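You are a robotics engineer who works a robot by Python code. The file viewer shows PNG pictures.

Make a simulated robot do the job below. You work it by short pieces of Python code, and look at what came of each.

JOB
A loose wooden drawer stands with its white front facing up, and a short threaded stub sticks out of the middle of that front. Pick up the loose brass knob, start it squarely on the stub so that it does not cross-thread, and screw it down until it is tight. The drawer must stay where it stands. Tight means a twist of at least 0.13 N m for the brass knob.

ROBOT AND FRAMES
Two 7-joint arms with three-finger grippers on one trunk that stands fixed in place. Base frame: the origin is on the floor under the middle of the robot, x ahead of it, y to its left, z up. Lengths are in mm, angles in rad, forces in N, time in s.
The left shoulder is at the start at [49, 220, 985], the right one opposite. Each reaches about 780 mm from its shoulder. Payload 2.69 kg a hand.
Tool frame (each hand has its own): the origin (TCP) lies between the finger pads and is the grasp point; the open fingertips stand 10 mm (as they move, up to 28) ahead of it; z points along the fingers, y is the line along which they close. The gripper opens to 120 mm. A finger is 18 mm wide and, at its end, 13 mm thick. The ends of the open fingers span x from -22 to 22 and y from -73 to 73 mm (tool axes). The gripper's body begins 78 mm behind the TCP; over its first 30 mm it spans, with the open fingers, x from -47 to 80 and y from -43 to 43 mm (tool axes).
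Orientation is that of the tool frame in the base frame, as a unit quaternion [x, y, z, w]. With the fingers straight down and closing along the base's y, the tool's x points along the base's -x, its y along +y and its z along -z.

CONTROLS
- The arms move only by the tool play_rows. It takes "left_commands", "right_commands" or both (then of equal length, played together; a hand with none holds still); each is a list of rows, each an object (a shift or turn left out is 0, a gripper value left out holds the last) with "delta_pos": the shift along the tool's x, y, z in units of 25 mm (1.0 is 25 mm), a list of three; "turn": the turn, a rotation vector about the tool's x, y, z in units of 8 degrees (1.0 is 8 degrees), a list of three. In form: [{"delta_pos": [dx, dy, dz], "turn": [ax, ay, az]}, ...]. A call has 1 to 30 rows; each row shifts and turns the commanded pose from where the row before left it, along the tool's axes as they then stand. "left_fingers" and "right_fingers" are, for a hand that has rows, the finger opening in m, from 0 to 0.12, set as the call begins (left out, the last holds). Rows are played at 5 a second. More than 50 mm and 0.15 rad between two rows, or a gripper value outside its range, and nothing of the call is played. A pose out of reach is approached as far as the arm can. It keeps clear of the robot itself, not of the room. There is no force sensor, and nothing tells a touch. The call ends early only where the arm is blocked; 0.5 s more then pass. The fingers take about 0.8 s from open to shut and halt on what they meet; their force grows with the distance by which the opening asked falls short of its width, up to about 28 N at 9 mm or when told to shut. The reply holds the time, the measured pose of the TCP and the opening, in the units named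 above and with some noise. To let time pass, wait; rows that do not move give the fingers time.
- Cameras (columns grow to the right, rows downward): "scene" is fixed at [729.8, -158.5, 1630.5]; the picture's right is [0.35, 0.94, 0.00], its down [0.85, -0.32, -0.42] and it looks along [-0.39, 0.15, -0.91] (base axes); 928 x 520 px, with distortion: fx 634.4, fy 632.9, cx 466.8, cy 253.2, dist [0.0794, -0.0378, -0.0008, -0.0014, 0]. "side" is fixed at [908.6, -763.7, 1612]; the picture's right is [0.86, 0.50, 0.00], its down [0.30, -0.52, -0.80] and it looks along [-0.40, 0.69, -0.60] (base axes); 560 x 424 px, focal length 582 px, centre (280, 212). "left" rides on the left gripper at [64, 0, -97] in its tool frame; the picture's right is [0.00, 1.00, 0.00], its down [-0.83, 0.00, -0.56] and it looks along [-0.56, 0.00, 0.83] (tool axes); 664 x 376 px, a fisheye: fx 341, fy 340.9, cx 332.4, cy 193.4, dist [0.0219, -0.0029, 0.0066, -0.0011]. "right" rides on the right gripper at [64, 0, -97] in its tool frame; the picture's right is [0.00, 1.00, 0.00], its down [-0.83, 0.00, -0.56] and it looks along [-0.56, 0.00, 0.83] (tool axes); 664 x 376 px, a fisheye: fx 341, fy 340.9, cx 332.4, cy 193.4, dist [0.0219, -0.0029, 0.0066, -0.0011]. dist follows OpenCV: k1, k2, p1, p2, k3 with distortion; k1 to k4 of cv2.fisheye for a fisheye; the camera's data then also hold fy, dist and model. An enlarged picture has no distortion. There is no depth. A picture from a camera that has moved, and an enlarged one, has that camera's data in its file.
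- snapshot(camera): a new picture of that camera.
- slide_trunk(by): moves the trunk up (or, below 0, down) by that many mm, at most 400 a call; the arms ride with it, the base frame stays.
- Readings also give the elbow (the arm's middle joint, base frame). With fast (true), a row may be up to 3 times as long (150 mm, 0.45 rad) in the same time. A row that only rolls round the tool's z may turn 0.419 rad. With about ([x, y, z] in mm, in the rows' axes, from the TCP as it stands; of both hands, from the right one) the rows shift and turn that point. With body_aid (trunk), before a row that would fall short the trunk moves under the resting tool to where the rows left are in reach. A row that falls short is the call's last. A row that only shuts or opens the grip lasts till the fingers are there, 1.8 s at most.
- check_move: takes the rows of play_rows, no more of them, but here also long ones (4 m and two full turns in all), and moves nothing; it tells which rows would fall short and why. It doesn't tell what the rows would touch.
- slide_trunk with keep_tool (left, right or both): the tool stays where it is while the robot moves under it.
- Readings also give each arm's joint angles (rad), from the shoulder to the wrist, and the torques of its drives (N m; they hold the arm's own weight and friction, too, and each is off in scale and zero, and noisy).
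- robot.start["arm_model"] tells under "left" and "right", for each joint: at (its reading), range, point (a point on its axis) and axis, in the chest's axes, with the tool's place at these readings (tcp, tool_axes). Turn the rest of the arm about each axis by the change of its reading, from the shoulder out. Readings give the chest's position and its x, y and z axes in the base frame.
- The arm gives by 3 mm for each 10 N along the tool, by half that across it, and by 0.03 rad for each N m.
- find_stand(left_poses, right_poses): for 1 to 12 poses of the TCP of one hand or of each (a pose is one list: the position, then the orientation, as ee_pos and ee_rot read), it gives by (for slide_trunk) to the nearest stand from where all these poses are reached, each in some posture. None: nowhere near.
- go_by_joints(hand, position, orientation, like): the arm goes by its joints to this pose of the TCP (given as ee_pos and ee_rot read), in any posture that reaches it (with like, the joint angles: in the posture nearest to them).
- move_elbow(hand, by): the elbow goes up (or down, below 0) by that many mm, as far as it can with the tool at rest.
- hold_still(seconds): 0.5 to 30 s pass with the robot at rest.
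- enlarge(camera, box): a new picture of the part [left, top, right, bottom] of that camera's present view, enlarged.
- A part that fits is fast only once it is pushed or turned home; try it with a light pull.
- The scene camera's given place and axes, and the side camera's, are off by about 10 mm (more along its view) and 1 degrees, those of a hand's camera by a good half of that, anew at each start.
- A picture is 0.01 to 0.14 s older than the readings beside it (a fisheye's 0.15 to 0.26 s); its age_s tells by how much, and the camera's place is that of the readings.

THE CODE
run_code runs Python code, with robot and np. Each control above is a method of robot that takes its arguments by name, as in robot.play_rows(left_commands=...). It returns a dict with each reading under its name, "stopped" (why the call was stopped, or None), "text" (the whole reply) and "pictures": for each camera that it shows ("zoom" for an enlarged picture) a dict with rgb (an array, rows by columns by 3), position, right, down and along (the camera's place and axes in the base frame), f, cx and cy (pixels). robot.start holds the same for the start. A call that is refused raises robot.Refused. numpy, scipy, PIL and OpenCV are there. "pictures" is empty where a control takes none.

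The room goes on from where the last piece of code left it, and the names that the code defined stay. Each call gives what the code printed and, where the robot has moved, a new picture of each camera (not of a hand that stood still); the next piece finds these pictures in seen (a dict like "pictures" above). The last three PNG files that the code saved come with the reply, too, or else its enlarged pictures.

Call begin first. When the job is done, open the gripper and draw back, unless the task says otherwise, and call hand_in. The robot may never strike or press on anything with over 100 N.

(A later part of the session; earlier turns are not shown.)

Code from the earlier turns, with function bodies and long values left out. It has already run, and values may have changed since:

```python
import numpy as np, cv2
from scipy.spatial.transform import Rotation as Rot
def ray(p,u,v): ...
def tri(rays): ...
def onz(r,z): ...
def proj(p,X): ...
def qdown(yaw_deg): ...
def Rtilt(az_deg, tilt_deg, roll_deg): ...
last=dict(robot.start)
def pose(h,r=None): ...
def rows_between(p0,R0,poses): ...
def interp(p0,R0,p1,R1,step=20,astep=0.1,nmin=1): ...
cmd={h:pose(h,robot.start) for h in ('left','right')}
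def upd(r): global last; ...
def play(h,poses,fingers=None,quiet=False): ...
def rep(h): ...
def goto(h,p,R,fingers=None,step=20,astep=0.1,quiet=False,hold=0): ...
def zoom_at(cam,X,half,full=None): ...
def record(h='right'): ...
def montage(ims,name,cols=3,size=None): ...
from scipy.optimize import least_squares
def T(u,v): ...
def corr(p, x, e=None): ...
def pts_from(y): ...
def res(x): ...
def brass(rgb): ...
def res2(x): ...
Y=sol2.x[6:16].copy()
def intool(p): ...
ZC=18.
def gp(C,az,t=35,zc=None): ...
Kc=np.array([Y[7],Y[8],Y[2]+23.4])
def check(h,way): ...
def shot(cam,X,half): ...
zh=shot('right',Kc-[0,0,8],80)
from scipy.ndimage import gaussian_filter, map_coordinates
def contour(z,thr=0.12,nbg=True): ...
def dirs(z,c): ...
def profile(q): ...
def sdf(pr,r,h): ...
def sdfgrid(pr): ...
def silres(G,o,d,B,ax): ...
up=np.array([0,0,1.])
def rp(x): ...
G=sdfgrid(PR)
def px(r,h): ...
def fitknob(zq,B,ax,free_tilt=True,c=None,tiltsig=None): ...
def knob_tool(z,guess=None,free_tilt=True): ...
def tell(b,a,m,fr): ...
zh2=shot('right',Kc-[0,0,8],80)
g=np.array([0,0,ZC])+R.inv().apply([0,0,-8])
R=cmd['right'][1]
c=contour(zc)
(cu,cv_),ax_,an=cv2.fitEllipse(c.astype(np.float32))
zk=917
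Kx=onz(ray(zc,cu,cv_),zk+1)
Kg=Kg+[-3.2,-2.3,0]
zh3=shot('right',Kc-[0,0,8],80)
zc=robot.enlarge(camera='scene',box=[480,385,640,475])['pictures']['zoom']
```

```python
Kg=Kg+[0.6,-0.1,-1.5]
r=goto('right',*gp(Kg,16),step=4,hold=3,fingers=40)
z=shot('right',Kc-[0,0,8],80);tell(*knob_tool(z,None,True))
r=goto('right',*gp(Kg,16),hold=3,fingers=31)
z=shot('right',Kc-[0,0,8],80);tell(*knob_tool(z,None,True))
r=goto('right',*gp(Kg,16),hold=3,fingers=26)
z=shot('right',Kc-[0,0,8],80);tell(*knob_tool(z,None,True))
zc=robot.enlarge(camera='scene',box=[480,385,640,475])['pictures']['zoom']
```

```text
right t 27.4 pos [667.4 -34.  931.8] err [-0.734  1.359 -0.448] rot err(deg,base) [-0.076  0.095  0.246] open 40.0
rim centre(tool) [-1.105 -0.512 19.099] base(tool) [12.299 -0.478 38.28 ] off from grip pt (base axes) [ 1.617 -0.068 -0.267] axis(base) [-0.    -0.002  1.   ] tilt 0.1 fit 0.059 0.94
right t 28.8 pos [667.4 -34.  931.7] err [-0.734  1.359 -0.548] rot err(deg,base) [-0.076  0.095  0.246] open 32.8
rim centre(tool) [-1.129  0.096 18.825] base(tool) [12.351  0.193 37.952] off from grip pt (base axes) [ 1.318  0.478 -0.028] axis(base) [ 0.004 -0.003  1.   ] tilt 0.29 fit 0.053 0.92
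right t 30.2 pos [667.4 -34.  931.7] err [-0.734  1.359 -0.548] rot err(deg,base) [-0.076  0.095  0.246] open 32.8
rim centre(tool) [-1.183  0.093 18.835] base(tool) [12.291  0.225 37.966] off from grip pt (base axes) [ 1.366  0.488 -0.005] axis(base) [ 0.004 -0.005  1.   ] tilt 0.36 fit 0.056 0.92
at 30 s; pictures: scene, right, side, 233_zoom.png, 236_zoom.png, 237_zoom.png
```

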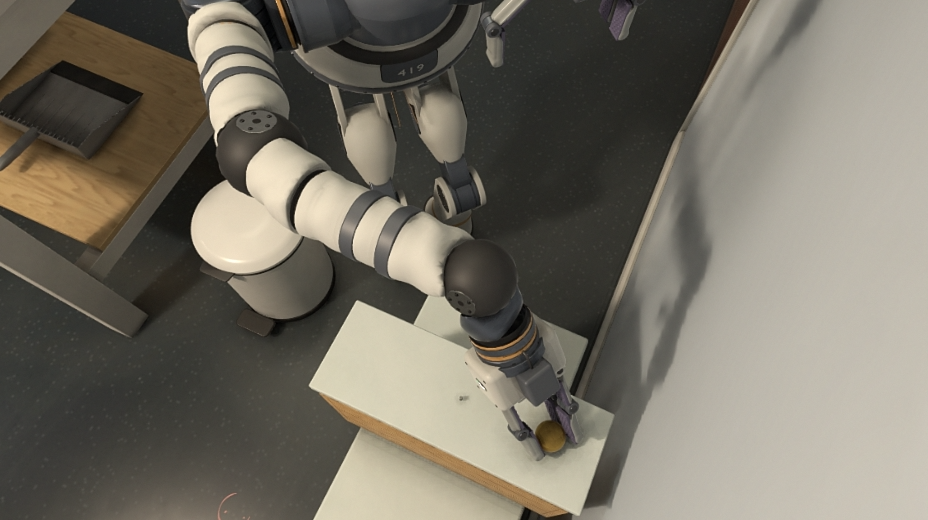

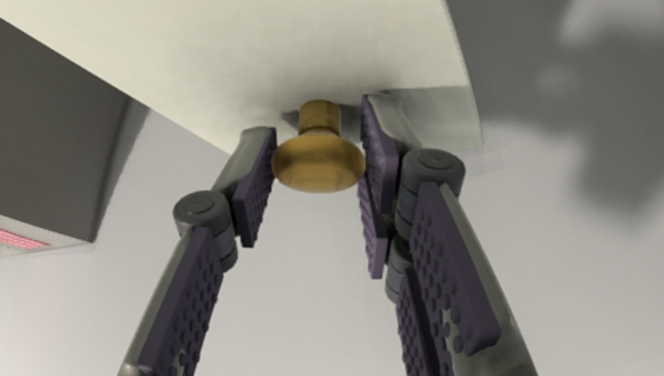

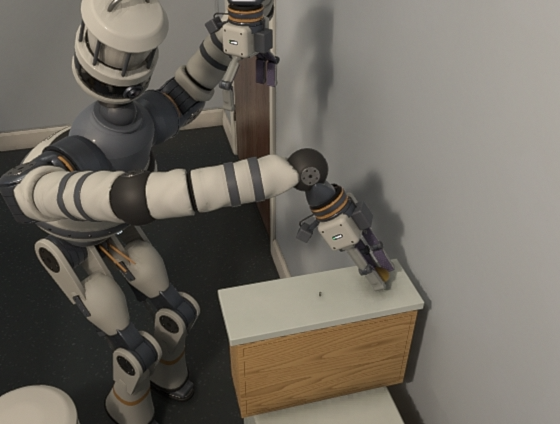

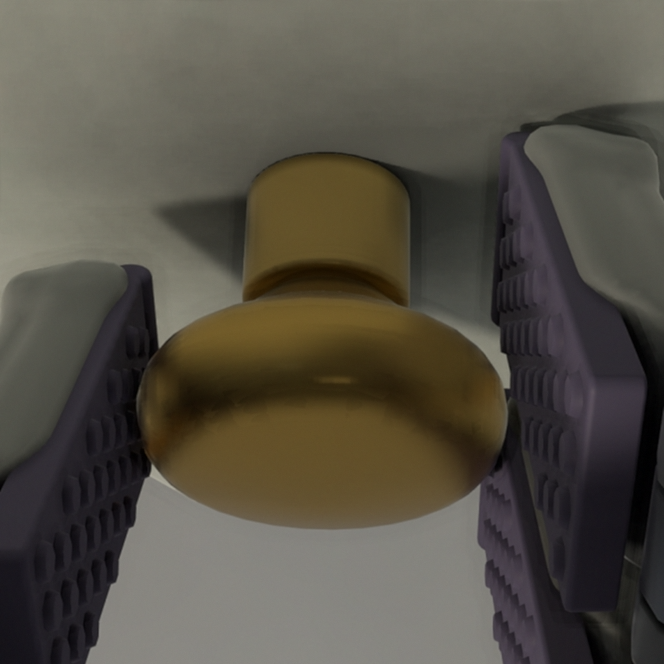

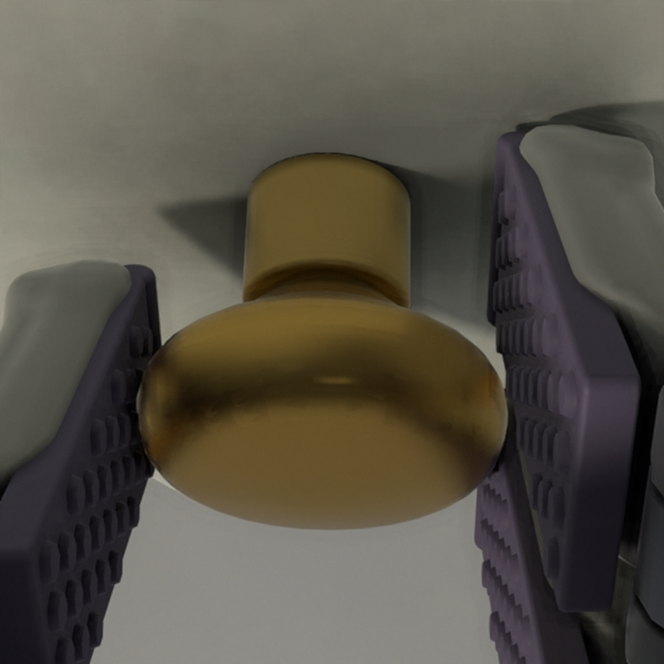

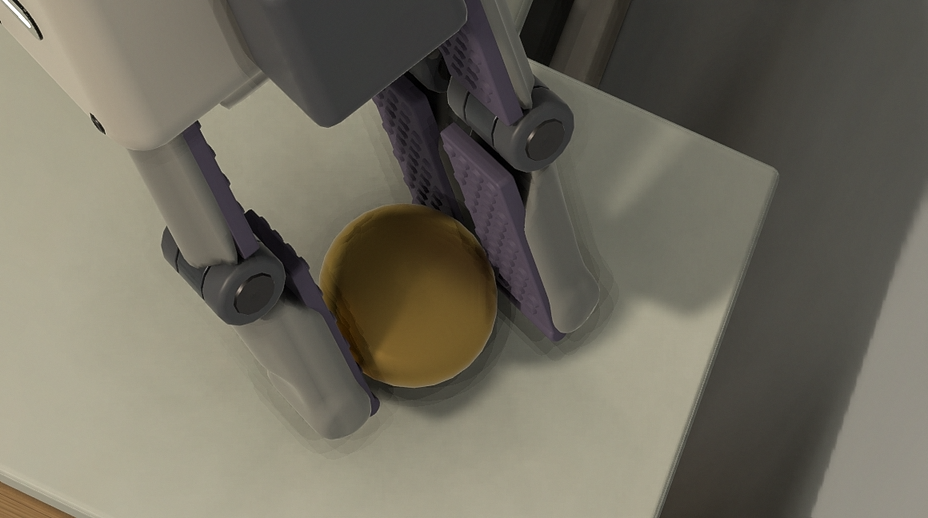

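```python
r=goto('right',*gp(Kg+[0,0,6],16),step=2,hold=1)
z=shot('right',Kc-[0,0,2],80);tell(*knob_tool(z,None,True))
r=goto('right',*gp(Kg+[-10,-10,28],16),step=5,hold=1)
def grip_shot(half=80):
    return robot.enlarge(camera='right',box=[320-half,140-half,320+half,140+half])['pictures']['zoom']
z=grip_shot();tell(*knob_tool(z,None,True))
```

```text
right t 31.3 pos [668.5 -35.  937.9] err [ 0.366  0.359 -0.348] rot err(deg,base) [-0.15   0.085  0.103] open 32.8
rim centre(tool) [-1.186  0.076 18.97 ] base(tool) [12.297  0.194 38.095] off from grip pt (base axes) [ 1.448  0.494 -0.114] axis(base) [ 0.004 -0.004  1.   ] tilt 0.34 fit 0.07 0.91
right t 32.9 pos [658.4 -44.6 960.6] err [0.266 0.759 0.352] rot err(deg,base) [-0.076  0.095  0.246] open 32.8
rim centre(tool) [-1.261  0.176 19.008] base(tool) [12.111  0.212 38.21 ] off from grip pt (base axes) [ 1.5    0.613 -0.102] axis(base) [-0.002 -0.002  1.   ] tilt 0.17 fit 0.075 0.82
at 33 s; pictures: scene, right, side, 241_zoom.png, 243_zoom.png
```

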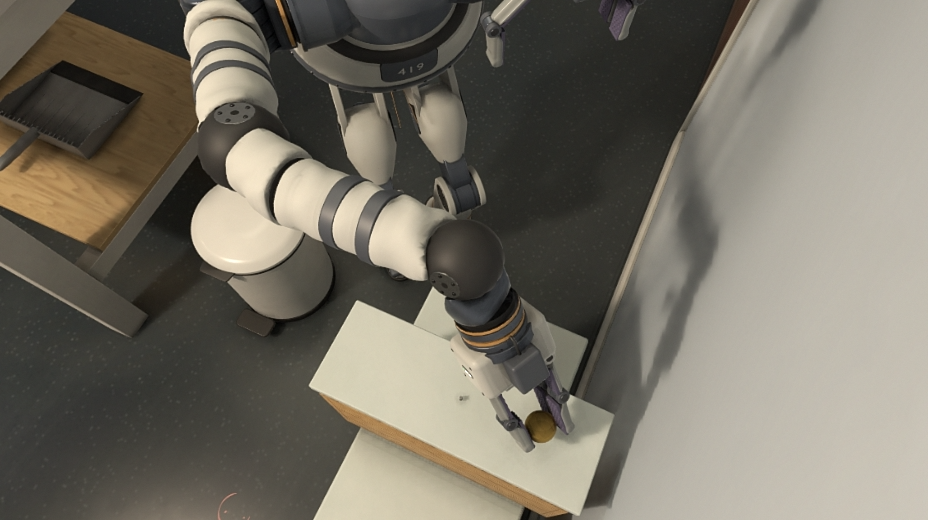

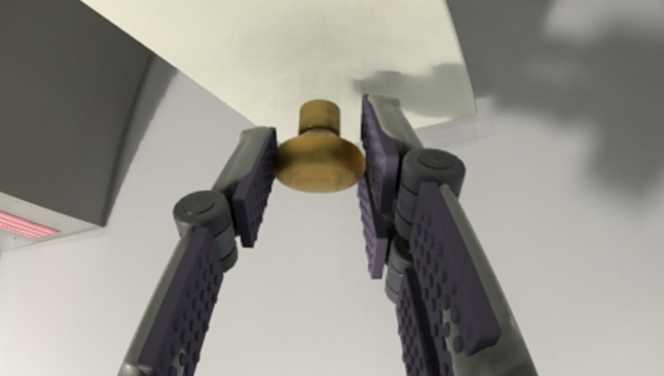

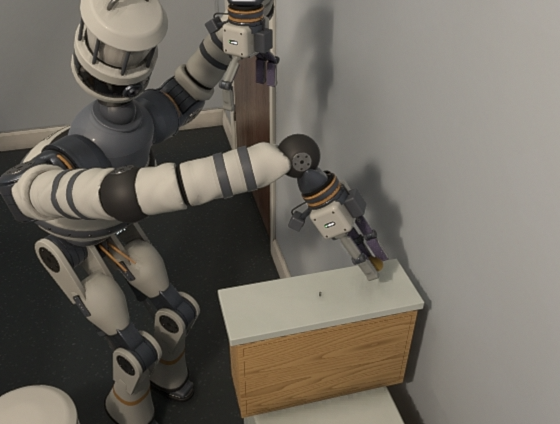

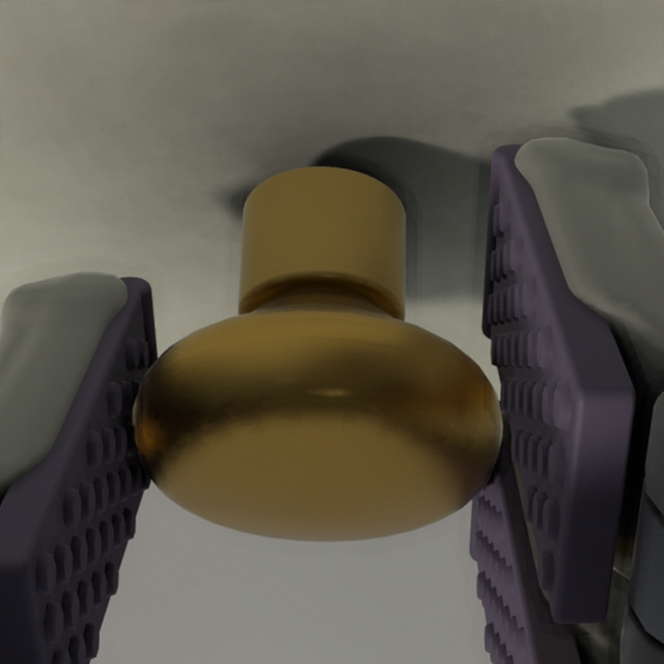

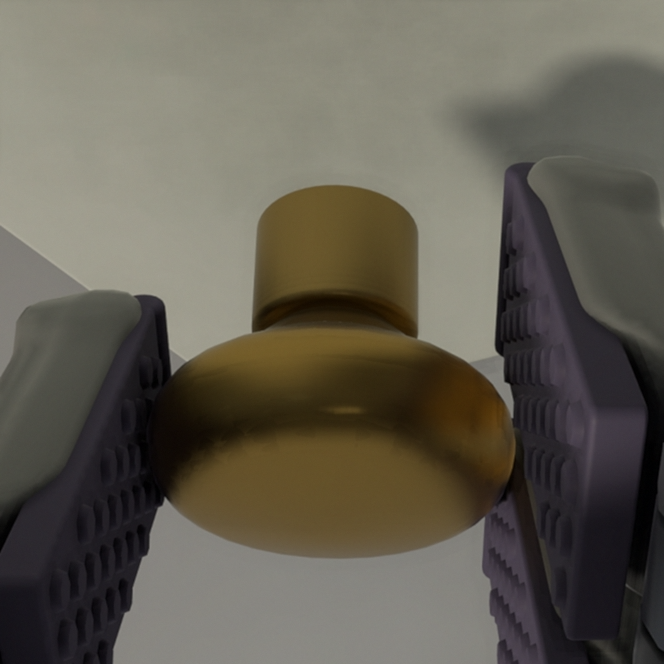

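```python
BT=np.array([12.25,0.2,38.1])     # knob's foot centre in the tool frame
def kp(B,az,t=35):
    R=Rtilt(az,t,0);return np.array(B,float)-R.apply(BT),R
Sb=np.array([Y[0],Y[1],Y[2]])+[-1.5,-1.5,0]   # stub foot
r=goto('right',*kp(Sb+[0,0,32],16),step=10)
r=play('right',[kp(Sb+[0,0,32-10*i/11],16+54*i/11) for i in range(1,12)]+[kp(Sb+[0,0,22],70)]*2)
print(r['text'])
z=robot.enlarge(camera='right',box=[240,30,400,190])['pictures']['zoom']
tell(*knob_tool(z,None,True))
azl=-20;camL=np.array([Sb[0]-320*np.cos(np.radians(azl)),Sb[1]-320*np.sin(np.radians(azl)),925])
RL=Rtilt(azl,45,0);pL=camL-RL.apply([64,0,-97]);print(pL)
print(check('left',interp(*cmd['left'],pL,RL)))
```

```text
right t 35.2 pos [ 592.3 -112.4  963.4] err [ 1.239 -0.311 -0.44 ] rot err(deg,base) [-0.145  0.05   0.119] open 32.8
right t 38.1 pos [ 598.4 -119.6  953.7] err [-0.112  0.213 -0.14 ] rot err(deg,base) [0.122 0.118 0.062] open 32.8
clock: 38.1
left_ee_pos: [329.7, 99.0, 1126.7]
left_ee_rot: [0.0, 1.0, 0.0, 0.002]
left_opening: 119.7
left_joint angles: [2.955, 0.386, 1.504, 1.354, -0.726, -2.004, 1.136]
left_joint torques: [8.82, 1.18, 4.1, -3.98, -0.01, -0.05, -0.08]
left_elbow: [212.8, 306.5, 1214.0]
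right_ee_pos: [598.4, -119.6, 953.7]
right_ee_rot: [-0.547, 0.781, 0.174, 0.246]
right_opening: 32.8
right_joint angles: [2.234, 0.468, 1.691, 0.911, -1.129, -1.417, -0.728]
right_joint torques: [18.12, -0.95, 6.8, 0.5, 0.95, 0.69, 0.06]
right_elbow: [314.1, -328.2, 1049.3]
right joints allow a turn about the tool's z of: [3.84, -2.269]
trunk travel left (down, up): [-355.0, 83.0]
chest position: [30.4, -0.1, 995.2]
chest axes: [[0.9075, 0.0, -0.4201], [0.0, 1.0, 0.0], [0.4201, 0.0, 0.9075]]
rim centre(tool) [-1.178  0.075 18.934] base(tool) [12.21   0.24  38.125] off from grip pt (base axes) [ 0.442  1.436 -0.09 ] axis(base) [ 0.006 -0.004  1.   ] tilt 0.42 fit 0.047 0.92
[408.643 -38.129 901.665]
every row is in reach
at 38 s; pictures: scene, right, side, 247_zoom.png
```

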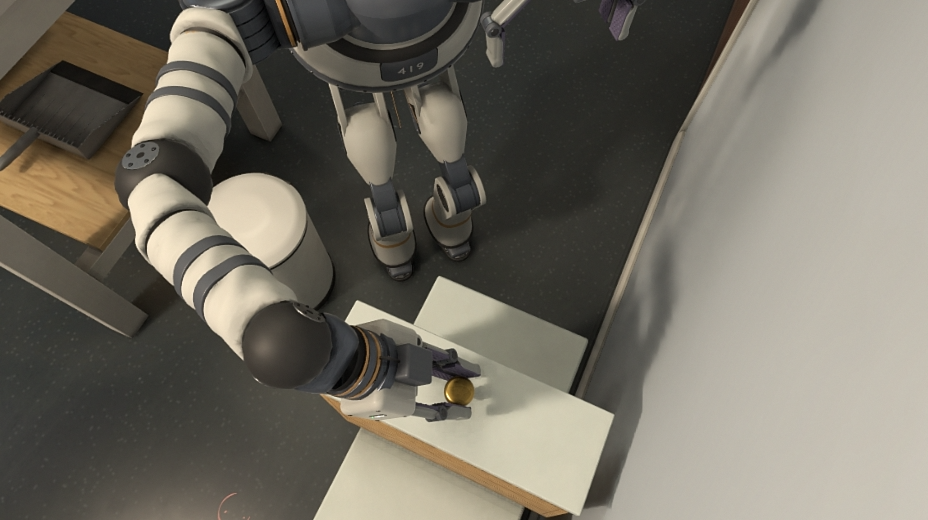

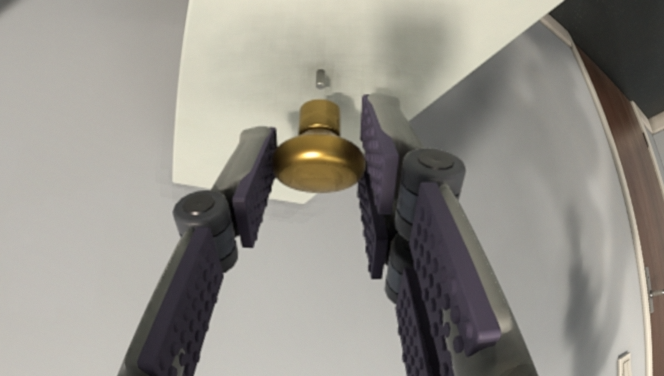

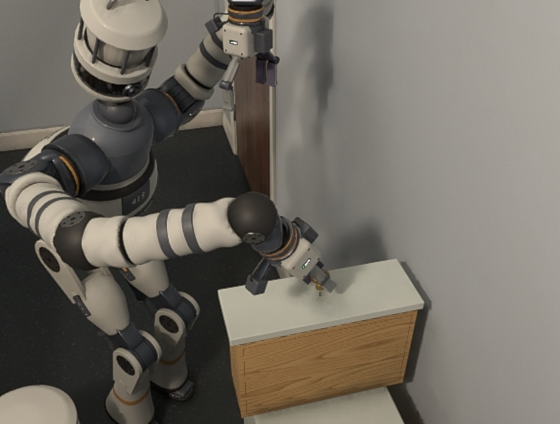

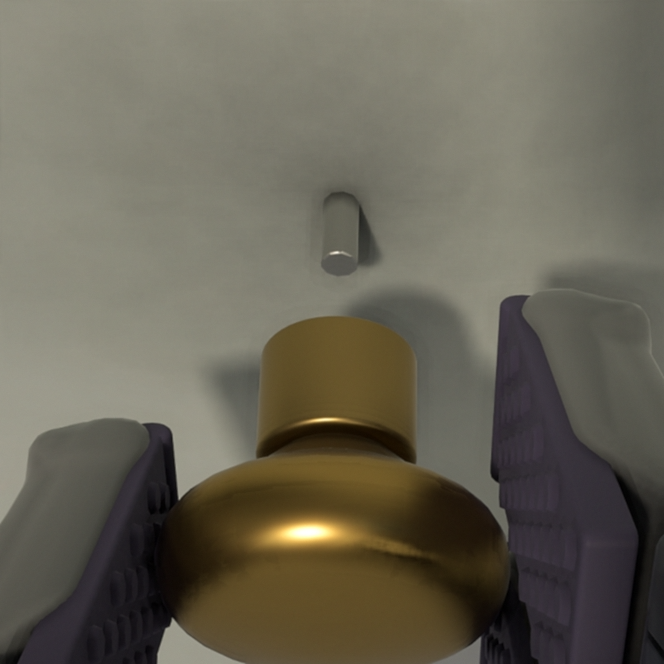

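```python
r=goto('left',pL+[-20,25,70],RL,step=20)
print(r['left_elbow'],r['left_joint angles'])
```

```text
left t 40.9 pos [387.9 -13.3 971.3] err [-0.743 -0.171 -0.365] rot err(deg,base) [0.01  0.143 0.183] open 119.7
[267.5, 307.9, 1157.9] [2.674, 0.398, 1.546, 2.224, -1.73, -1.34, 1.581]
at 41 s; pictures: scene, left, side
```

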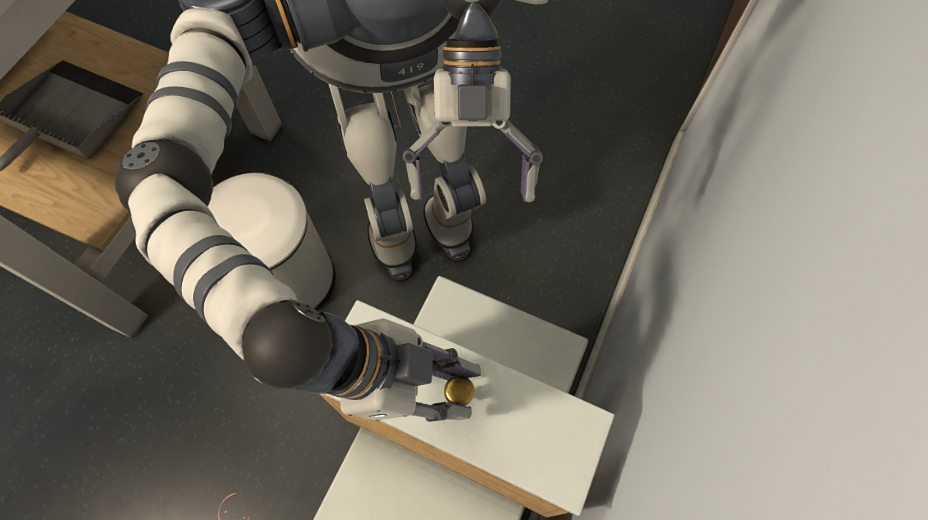

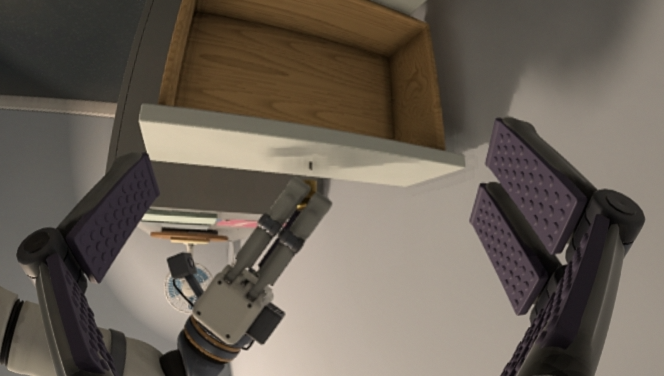

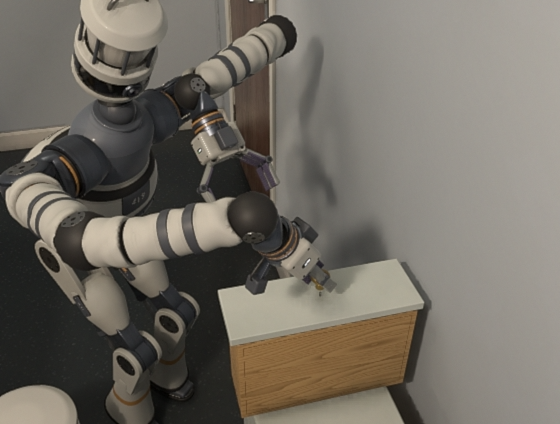

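```python
r=goto('left',pL+[0,0,-8],RL,step=15,hold=2)
print(r['left_elbow'],r['left_joint angles'])
zl=shot('left',Sb+[0,0,18],28)
print({k:v for k,v in zl.items() if k!='rgb'})
```

```text
left t 42.6 pos [406.9 -38.2 894. ] err [-1.743 -0.071  0.335] rot err(deg,base) [0.01  0.143 0.183] open 119.7
[302.2, 273.8, 1118.1] [2.512, 0.271, 1.398, 2.208, -2.002, -1.304, 1.73]
{'position': array([299.7,  -1.8, 918.7]), 'right': array([0.342, 0.94 , 0.004]), 'down': array([ 0.185, -0.071,  0.98 ]), 'along': array([ 0.922, -0.334, -0.198]), 'f': 2477.0, 'cx': 312.5, 'cy': -109.2, 'age_s': 0.24}
at 43 s; pictures: scene, left, side, 254_zoom.png
```

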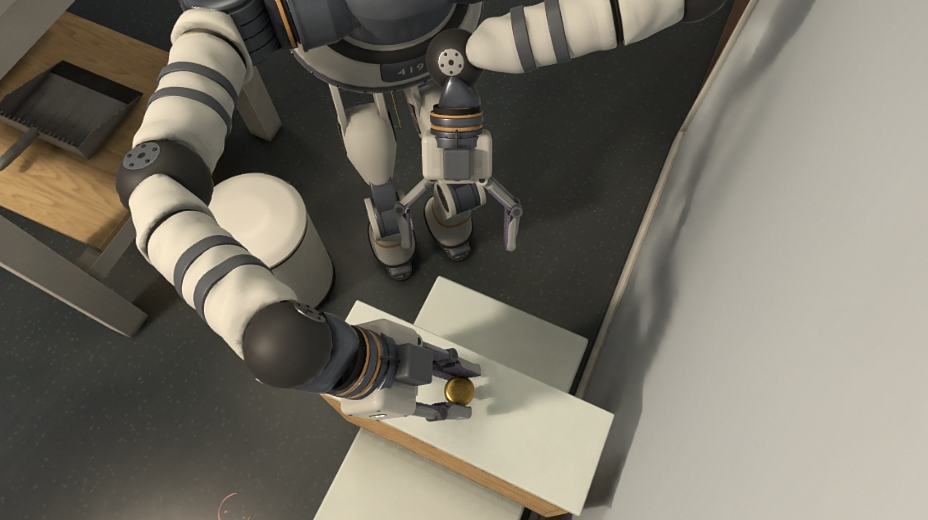

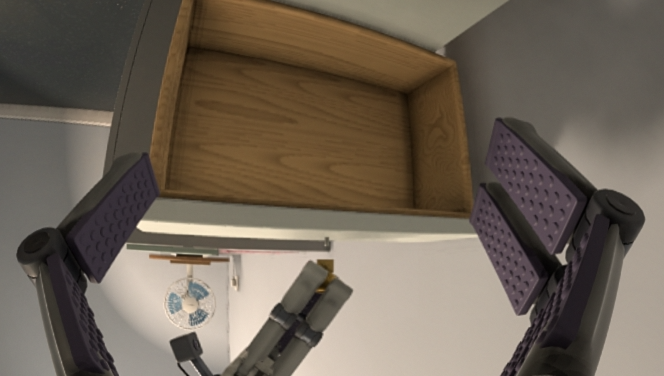

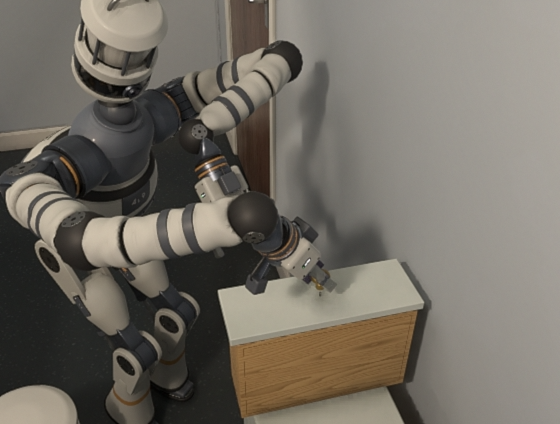

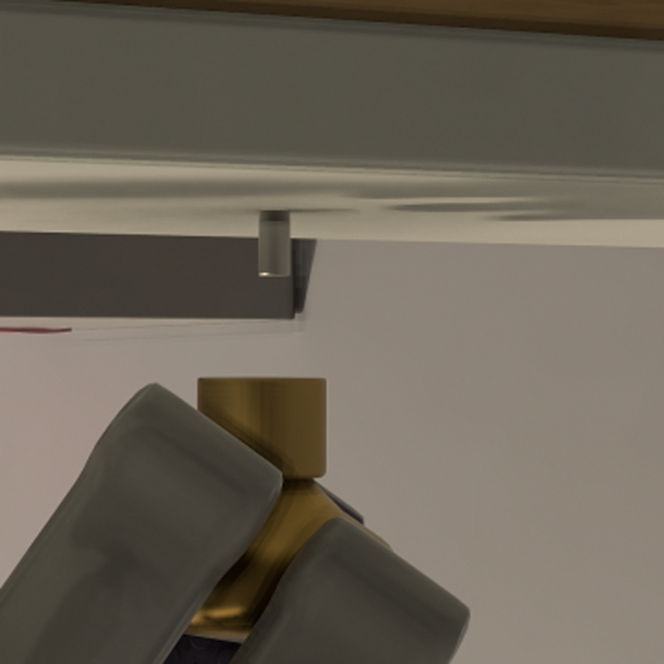

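```python
BT=np.array([12.25,0.2,38.1])+Rtilt(70,35,0).inv().apply([-1.4*np.cos(np.radians(70)),-1.4*np.sin(np.radians(70)),0.8]);print(BT)
def foot_cmd():
    p,R=cmd['right'];return p+R.apply(BT)
print('foot now',foot_cmd())
o,d=ray(intool(z),339.5,263);R=cmd['right'][1];axt=R.inv().apply(up)
X=o+d*((BT-axt*12.6-o)@axt)/(d@axt);print('stub tip - foot (base axes)',R.apply(X-BT),'tool y',X[1]-BT[1])
F=foot_cmd()+1.55*np.array([0.342,0.94,0])+[0,0,-9.3]
r=goto('right',*kp(F,70),step=2,hold=2)
LB=[296,222,352,278]
def look(show=True,name='a.png'):
    zl=robot.enlarge(camera='left',box=LB)['pictures']['zoom']
    zr=robot.enlarge(camera='right',box=[240,50,400,210])['pictures']['zoom']
    if show: montage([zl['rgb'][::-1,::-1],zr['rgb'][::-1,::-1]],name,2)
    return zl,zr
zl,zr=look()
```

```text
[12.938  0.2   36.642]
foot now [ 601.887 -109.954  916.404]
stub tip - foot (base axes) [  0.291   0.616 -12.6  ] tool y -0.0628178904067303
right t 44.1 pos [ 598.5 -117.6  943.4] err [-0.542  0.756 -1.14 ] rot err(deg,base) [0.122 0.118 0.062] open 32.8
at 44 s; pictures: scene, right, side, a.png
```

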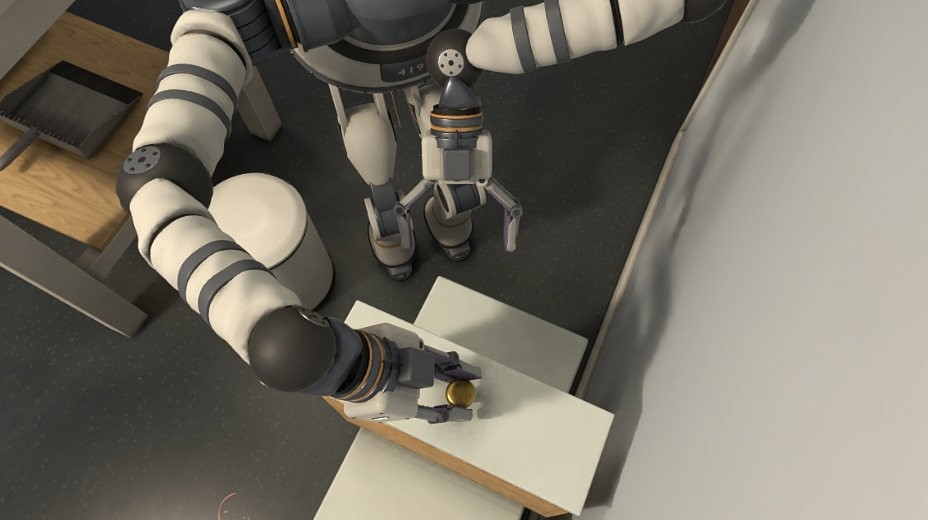

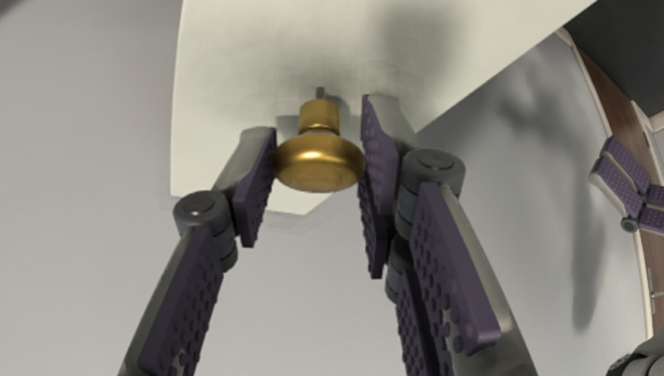

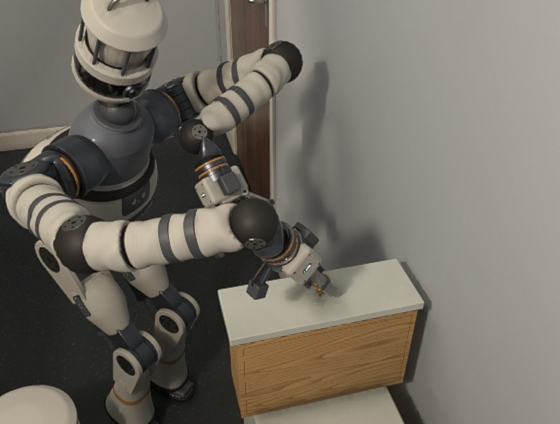

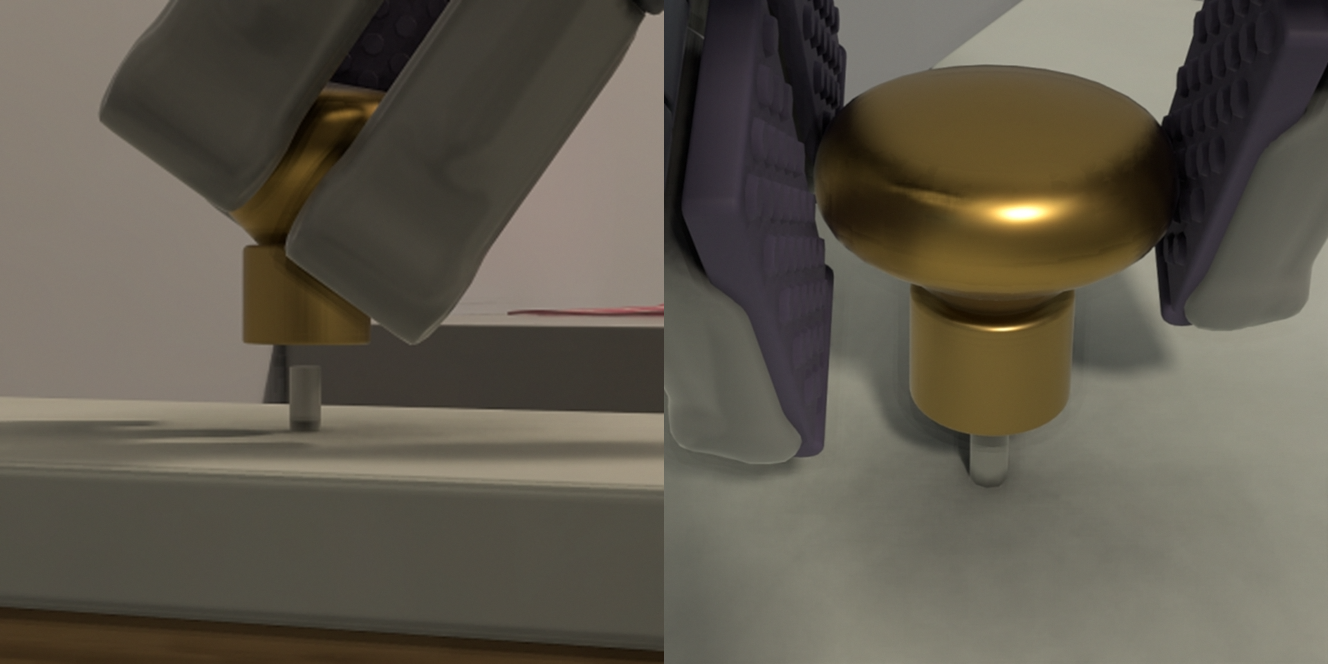

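```python
def foot_left(zl):
    a=gaussian_filter(zl['rgb'][::-1,::-1].astype(float),(0.7,0.7,0));b=(a[...,0]-a[...,2])/(a.sum(2)+30)
    m=(b>0.15);m[460:]=0
    rows=np.where(m[:,200:420].sum(1)>70)[0];y1=rows.max()
    xs=np.where(m[y1-6,150:460])[0]+150
    return (xs.min()+xs.max())/2,xs.max()-xs.min(),y1
def tq(n=6,h='right'):
    T_=[]
    for i in range(n):
        r=upd(robot.hold_still(seconds=0.5));T_.append(r[h+'_joint torques'])
    return np.mean(T_,0)
print(foot_left(zl),tq(3))
ims=[]
F=F+0.2*np.array([0.342,0.94,0])
for dz in (-2.0,-1.5,-1.5):
    F=F+[0,0,dz]
    r=goto('right',*kp(F,70),step=0.7,hold=2)
    zl,zr=look(False);print(F,foot_left(zl),tq(3))
    ims+=[zl['rgb'][::-1,::-1][200:520,100:540],zr['rgb'][::-1,::-1][230:550,110:550]]
montage(ims,'a.png',2)
```

```text
(np.float64(306.5), np.int64(123), np.int64(344)) [18.197 -0.45   6.85   0.837  0.853  0.773  0.073]
right t 46.7 pos [ 598.6 -117.5  941.8] err [-0.511  0.668 -0.74 ] rot err(deg,base) [0.122 0.118 0.062] open 32.8
[ 602.486 -108.309  905.104] (np.float64(307.0), np.int64(124), np.int64(357)) [18.113 -0.45   6.887  0.71   0.863  0.763  0.063]
right t 49.3 pos [ 599.3 -118.3  940.6] err [ 0.189 -0.132 -0.44 ] rot err(deg,base) [0.122 0.118 0.062] open 32.8
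[ 602.486 -108.309  903.604] (np.float64(307.0), np.int64(124), np.int64(367)) [18.143 -0.363  6.97   0.753  0.863  0.79   0.073]
right t 51.9 pos [ 599.2 -117.8  938. ] err [ 0.089  0.368 -1.54 ] rot err(deg,base) [0.122 0.118 0.062] open 32.8
[ 602.486 -108.309  902.104] (np.float64(311.0), np.int64(124), np.int64(379)) [18.103 -0.477  6.92   0.747  0.87   0.747  0.07 ]
at 53 s; pictures: scene, right, side, a.png
```

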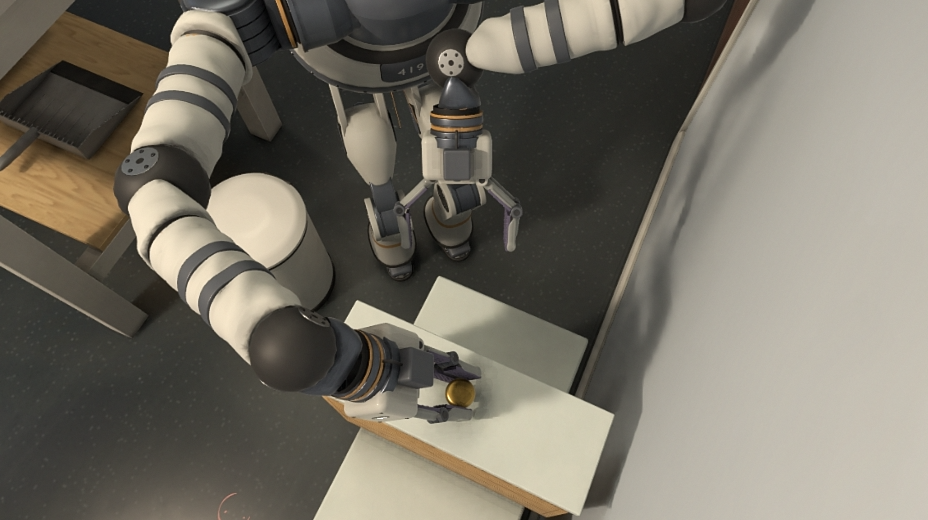

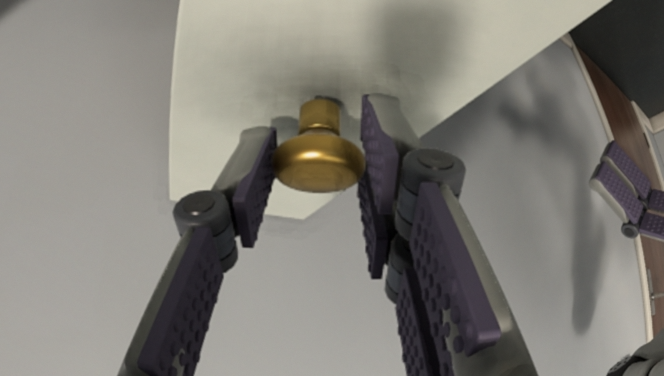

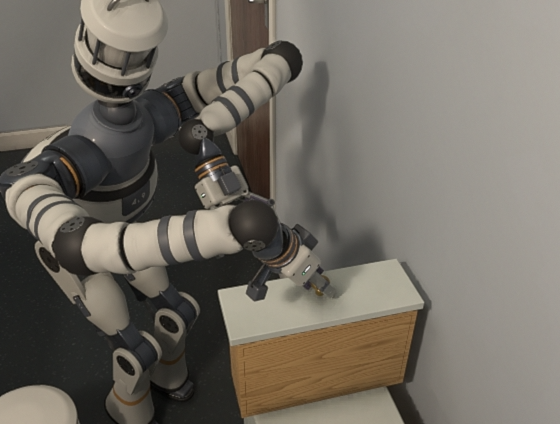

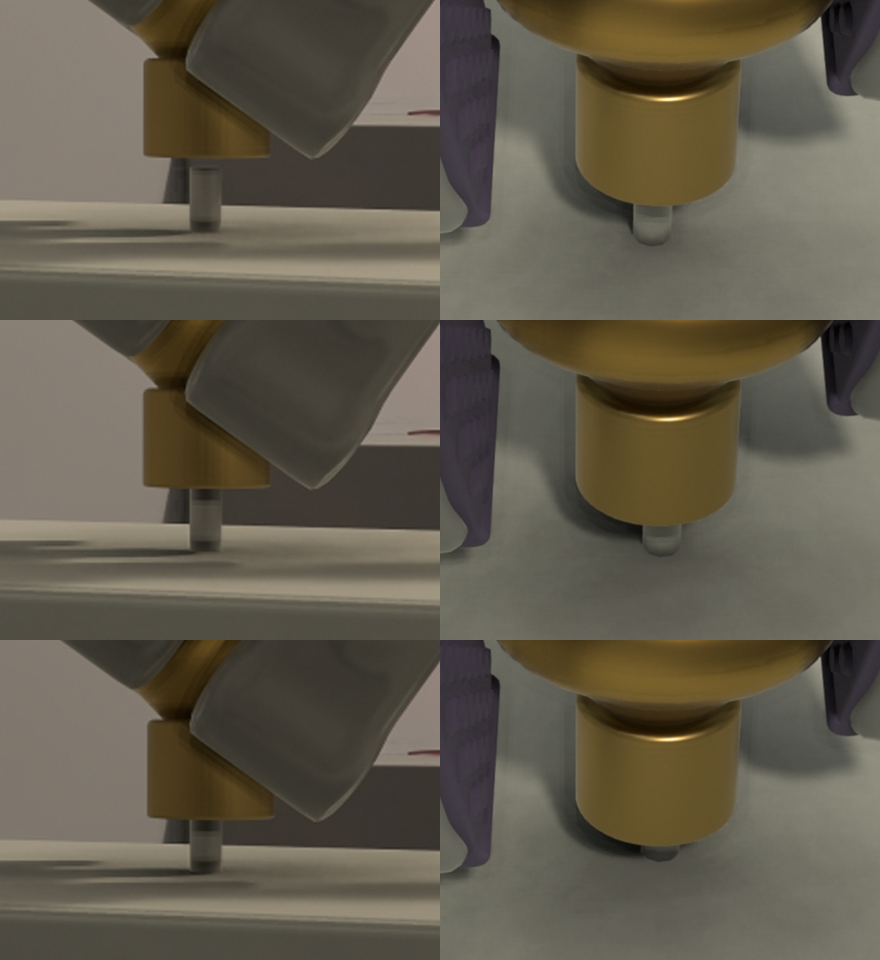

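```python
ims=[]
F=F+0.6*np.array([0.342,0.94,0])+0.2*np.array([0.94,-0.342,0])
for dz in (-0.8,-1.0):
    F=F+[0,0,dz]
    r=goto('right',*kp(F,70),step=0.5,hold=2)
    zl,zr=look(False);print(F,foot_left(zl),tq(3))
    tell(*knob_tool(zr,None,True))
    ims+=[zl['rgb'][::-1,::-1][200:520,100:540],zr['rgb'][::-1,::-1][230:550,110:550]]
montage(ims,'a.png',2)
```

```text
right t 54.6 pos [ 599.4 -116.7  937.6] err [-0.104  0.973 -1.14 ] rot err(deg,base) [0.122 0.118 0.062] open 32.8
[ 602.879 -107.814  901.304] (np.float64(302.5), np.int64(123), np.int64(389)) [18.14  -0.447  6.893  0.747  0.863  0.777  0.067]
rim centre(tool) [-1.141  0.132 19.084] base(tool) [12.394  0.262 38.171] off from grip pt (base axes) [ 0.408  1.508 -0.233] axis(base) [0.007 0.004 1.   ] tilt 0.47 fit 0.055 0.9
right t 57.0 pos [ 600.  -117.2  936.1] err [ 0.496  0.473 -1.64 ] rot err(deg,base) [0.122 0.118 0.062] open 32.8
[ 602.879 -107.814  900.304] (np.float64(300.5), np.int64(123), np.int64(399)) [18.123 -0.44   6.867  0.753  0.843  0.773  0.07 ]
rim centre(tool) [-1.109  0.143 19.04 ] base(tool) [12.471  0.247 38.096] off from grip pt (base axes) [ 0.381  1.463 -0.216] axis(base) [0.007 0.006 1.   ] tilt 0.54 fit 0.064 0.9
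at 59 s; pictures: scene, side, a.png
```

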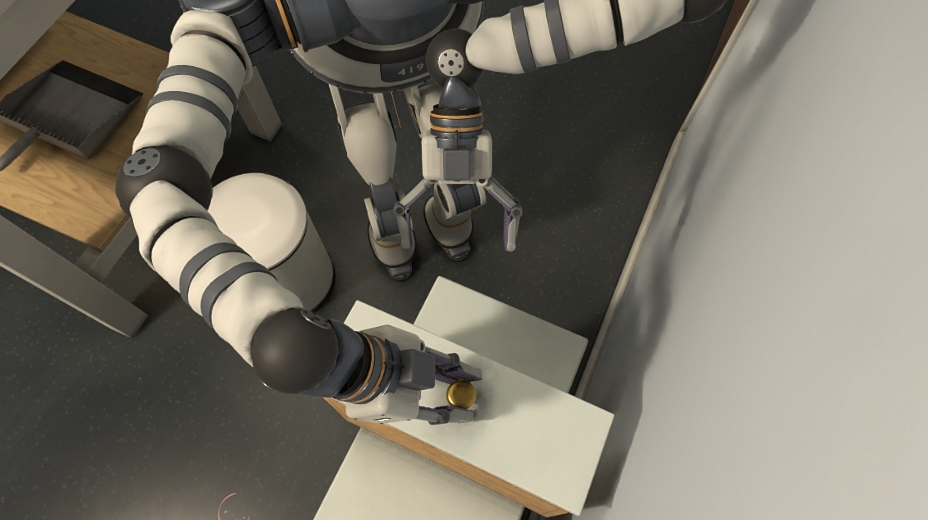

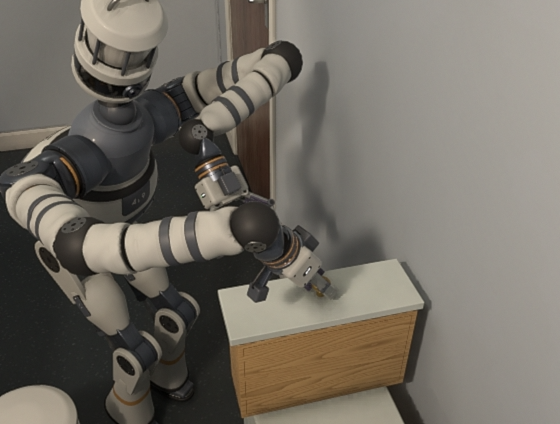

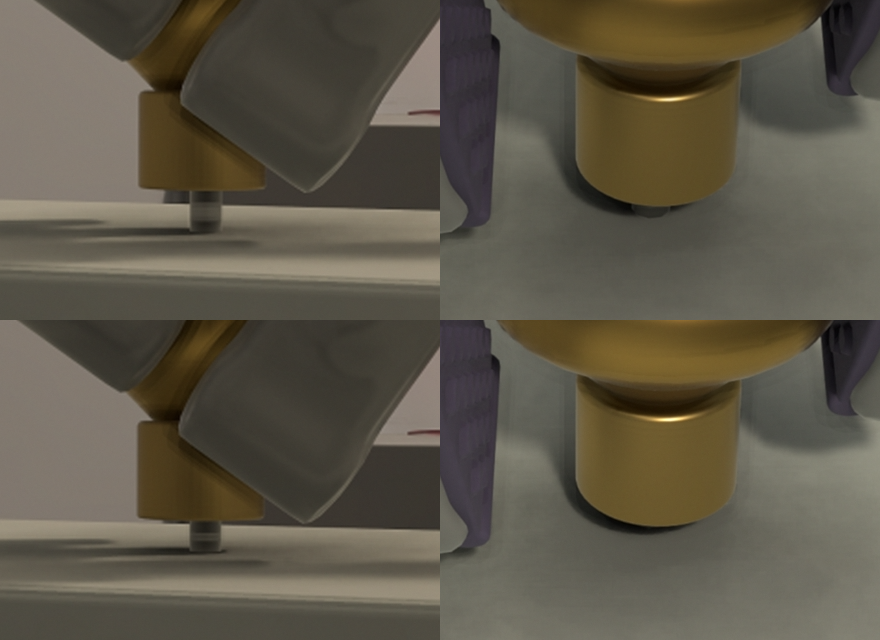

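```python
ims=[]
F=F-0.35*np.array([0.342,0.94,0])
for dz in (-0.7,-0.7):
    F=F+[0,0,dz]
    r=goto('right',*kp(F,70),step=0.5,hold=2)
    zl,zr=look(False);print(F,foot_left(zl),tq(3))
    tell(*knob_tool(zr,None,True))
    ims+=[zl['rgb'][::-1,::-1][200:520,100:540],zr['rgb'][::-1,::-1][230:550,110:550]]
montage(ims,'a.png',2)
```

```text
right t 59.4 pos [ 600.  -117.3  936.1] err [ 0.616  0.702 -0.94 ] rot err(deg,base) [0.122 0.118 0.062] open 32.8
[ 602.759 -108.143  899.604] (np.float64(301.5), np.int64(123), np.int64(399)) [18.17  -0.433  6.907  0.76   0.853  0.76   0.07 ]
rim centre(tool) [-1.122  0.14  19.09 ] base(tool) [12.481  0.243 38.13 ] off from grip pt (base axes) [ 0.397  1.499 -0.249] axis(base) [0.007 0.007 1.   ] tilt 0.6 fit 0.055 0.88
right t 61.8 pos [ 598.3 -116.8  935. ] err [-1.084  1.202 -1.34 ] rot err(deg,base) [0.122 0.118 0.062] open 32.8
[ 602.759 -108.143  898.904] (np.float64(304.5), np.int64(123), np.int64(408)) [18.157 -0.68   7.04   0.927  0.983  0.72   0.097]
rim centre(tool) [-1.102  0.15  19.107] base(tool) [12.823  0.29  37.912] off from grip pt (base axes) [ 0.385  1.496 -0.275] axis(base) [0.015 0.023 1.   ] tilt 1.56 fit 0.053 0.88
at 63 s; pictures: scene, side, a.png
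```

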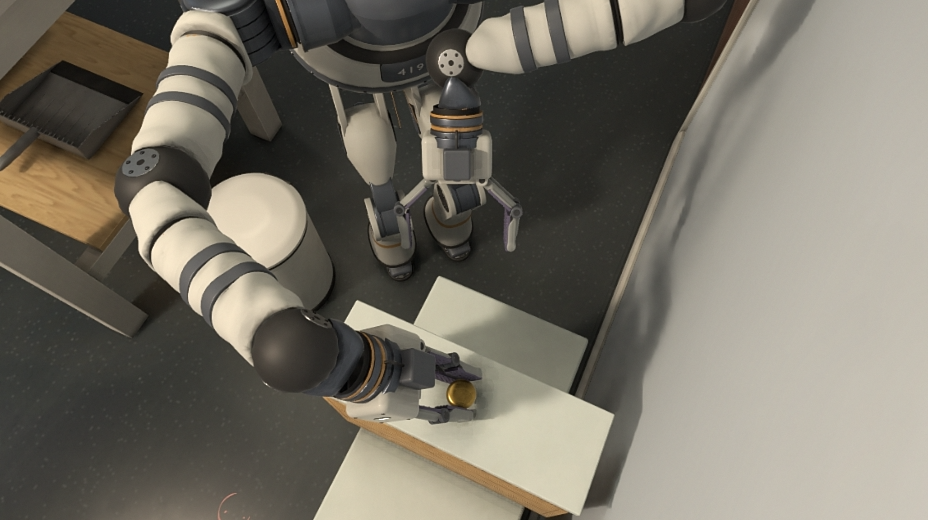

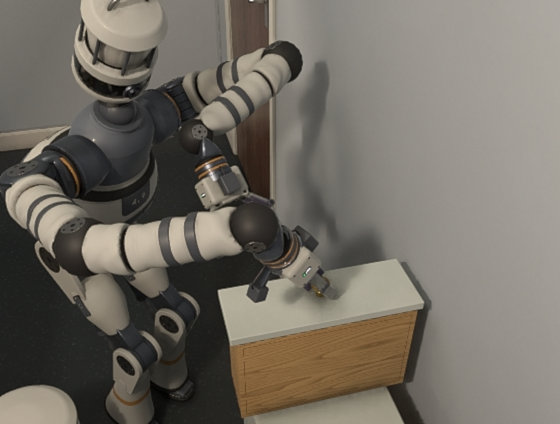

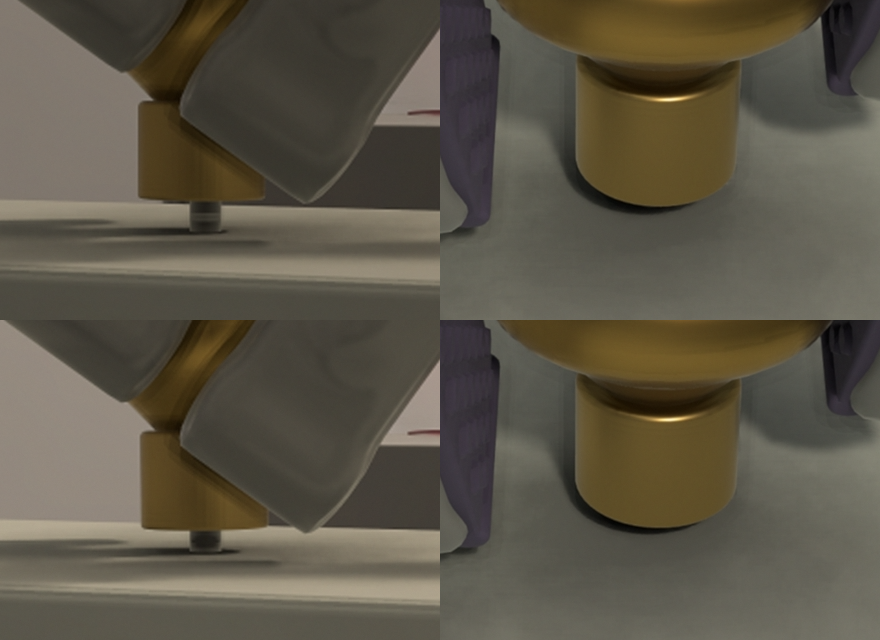

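```python
AM=robot.start['arm_model']
def fk(h,r=None):
    r=r or last;m=AM[h];q=np.array(r[h+'_joint angles'])-m['at']
    Rc=np.array(r['chest axes']).T;pc=np.array(r['chest position'])
    Ra=np.eye(3);ta=np.zeros(3);ps=[];axs=[]
    for i in range(7):
        p=Ra@m['point'][i]+ta;a=Ra@m['axis'][i];ps.append(Rc@p+pc);axs.append(Rc@a)
        Ri=Rot.from_rotvec(a/np.linalg.norm(a)*q[i]).as_matrix();Ra=Ri@Ra;ta=Ri@(ta-p)+p
    return Rc@(Ra@m['tcp']+ta)+pc,Rc@Ra@np.array(m['tool_axes']).T,np.array(ps),np.array(axs)
def JT(h,X,r=None):
    _,_,ps,axs=fk(h,r);return np.c_[np.cross(axs,(X-ps)/1000),axs]
print(fk('right')[0],pose('right')[0])
J=JT('right',F);print(J)
t_free=np.array([18.135,-0.44,6.89,0.755,0.856,0.768,0.069])
sig=np.array([.08,.15,.05,.1,.015,.015,.01])
def wrench(dt,J):
    A=np.r_[J/sig[:,None],np.diag([1/5,1/5,1/5,1/.03,1/.03,1/.1])];return np.linalg.lstsq(A,np.r_[dt/sig,np.zeros(6)],rcond=None)[0]
t1=tq(8);print(t1,'hand pushes with',wrench(t1-t_free,J))
F=F-0.6*np.array([0.342,0.94,0])
r=goto('right',*kp(F,70),step=0.5,hold=2)
zl,zr=look();t1=tq(6);print(F,foot_left(zl),t1,wrench(t1-t_free,J))
tell(*knob_tool(zr,None,True))
```

```text
[ 598.03  -116.263  935.793] [ 598.3 -116.8  935. ]
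[[ 0.086  0.     0.554  0.    -1.     0.   ]
 [ 0.11  -0.525  0.023  0.205  0.    -0.979]
 [ 0.02   0.175  0.356  0.866 -0.466  0.181]
 [-0.201  0.243 -0.029 -0.252 -0.093  0.963]
 [-0.132  0.198  0.087  0.852  0.45   0.266]
 [ 0.214  0.095  0.103  0.522 -0.764 -0.379]
 [-0.013  0.003 -0.001  0.196  0.54  -0.818]]
[18.123 -0.619  6.973  0.94   0.981  0.704  0.077] hand pushes with [-0.473  0.292  0.078  0.    -0.001 -0.002]
right t 68.3 pos [ 598.9 -117.2  935. ] err [-0.279  1.366 -1.34 ] rot err(deg,base) [ 0.302  0.111 -0.019] open 32.8
[ 602.554 -108.707  898.904] (np.float64(309.5), np.int64(123), np.int64(408)) [18.067  0.51   6.637  0.322  0.53   0.693  0.058] [ 0.327 -1.48  -0.089  0.015  0.002  0.006]
rim centre(tool) [-1.11   0.161 19.162] base(tool) [12.847  0.286 37.943] off from grip pt (base axes) [ 0.387  1.536 -0.315] axis(base) [0.015 0.025 1.   ] tilt 1.65 fit 0.049 0.88
at 71 s; pictures: scene, side, a.png
```

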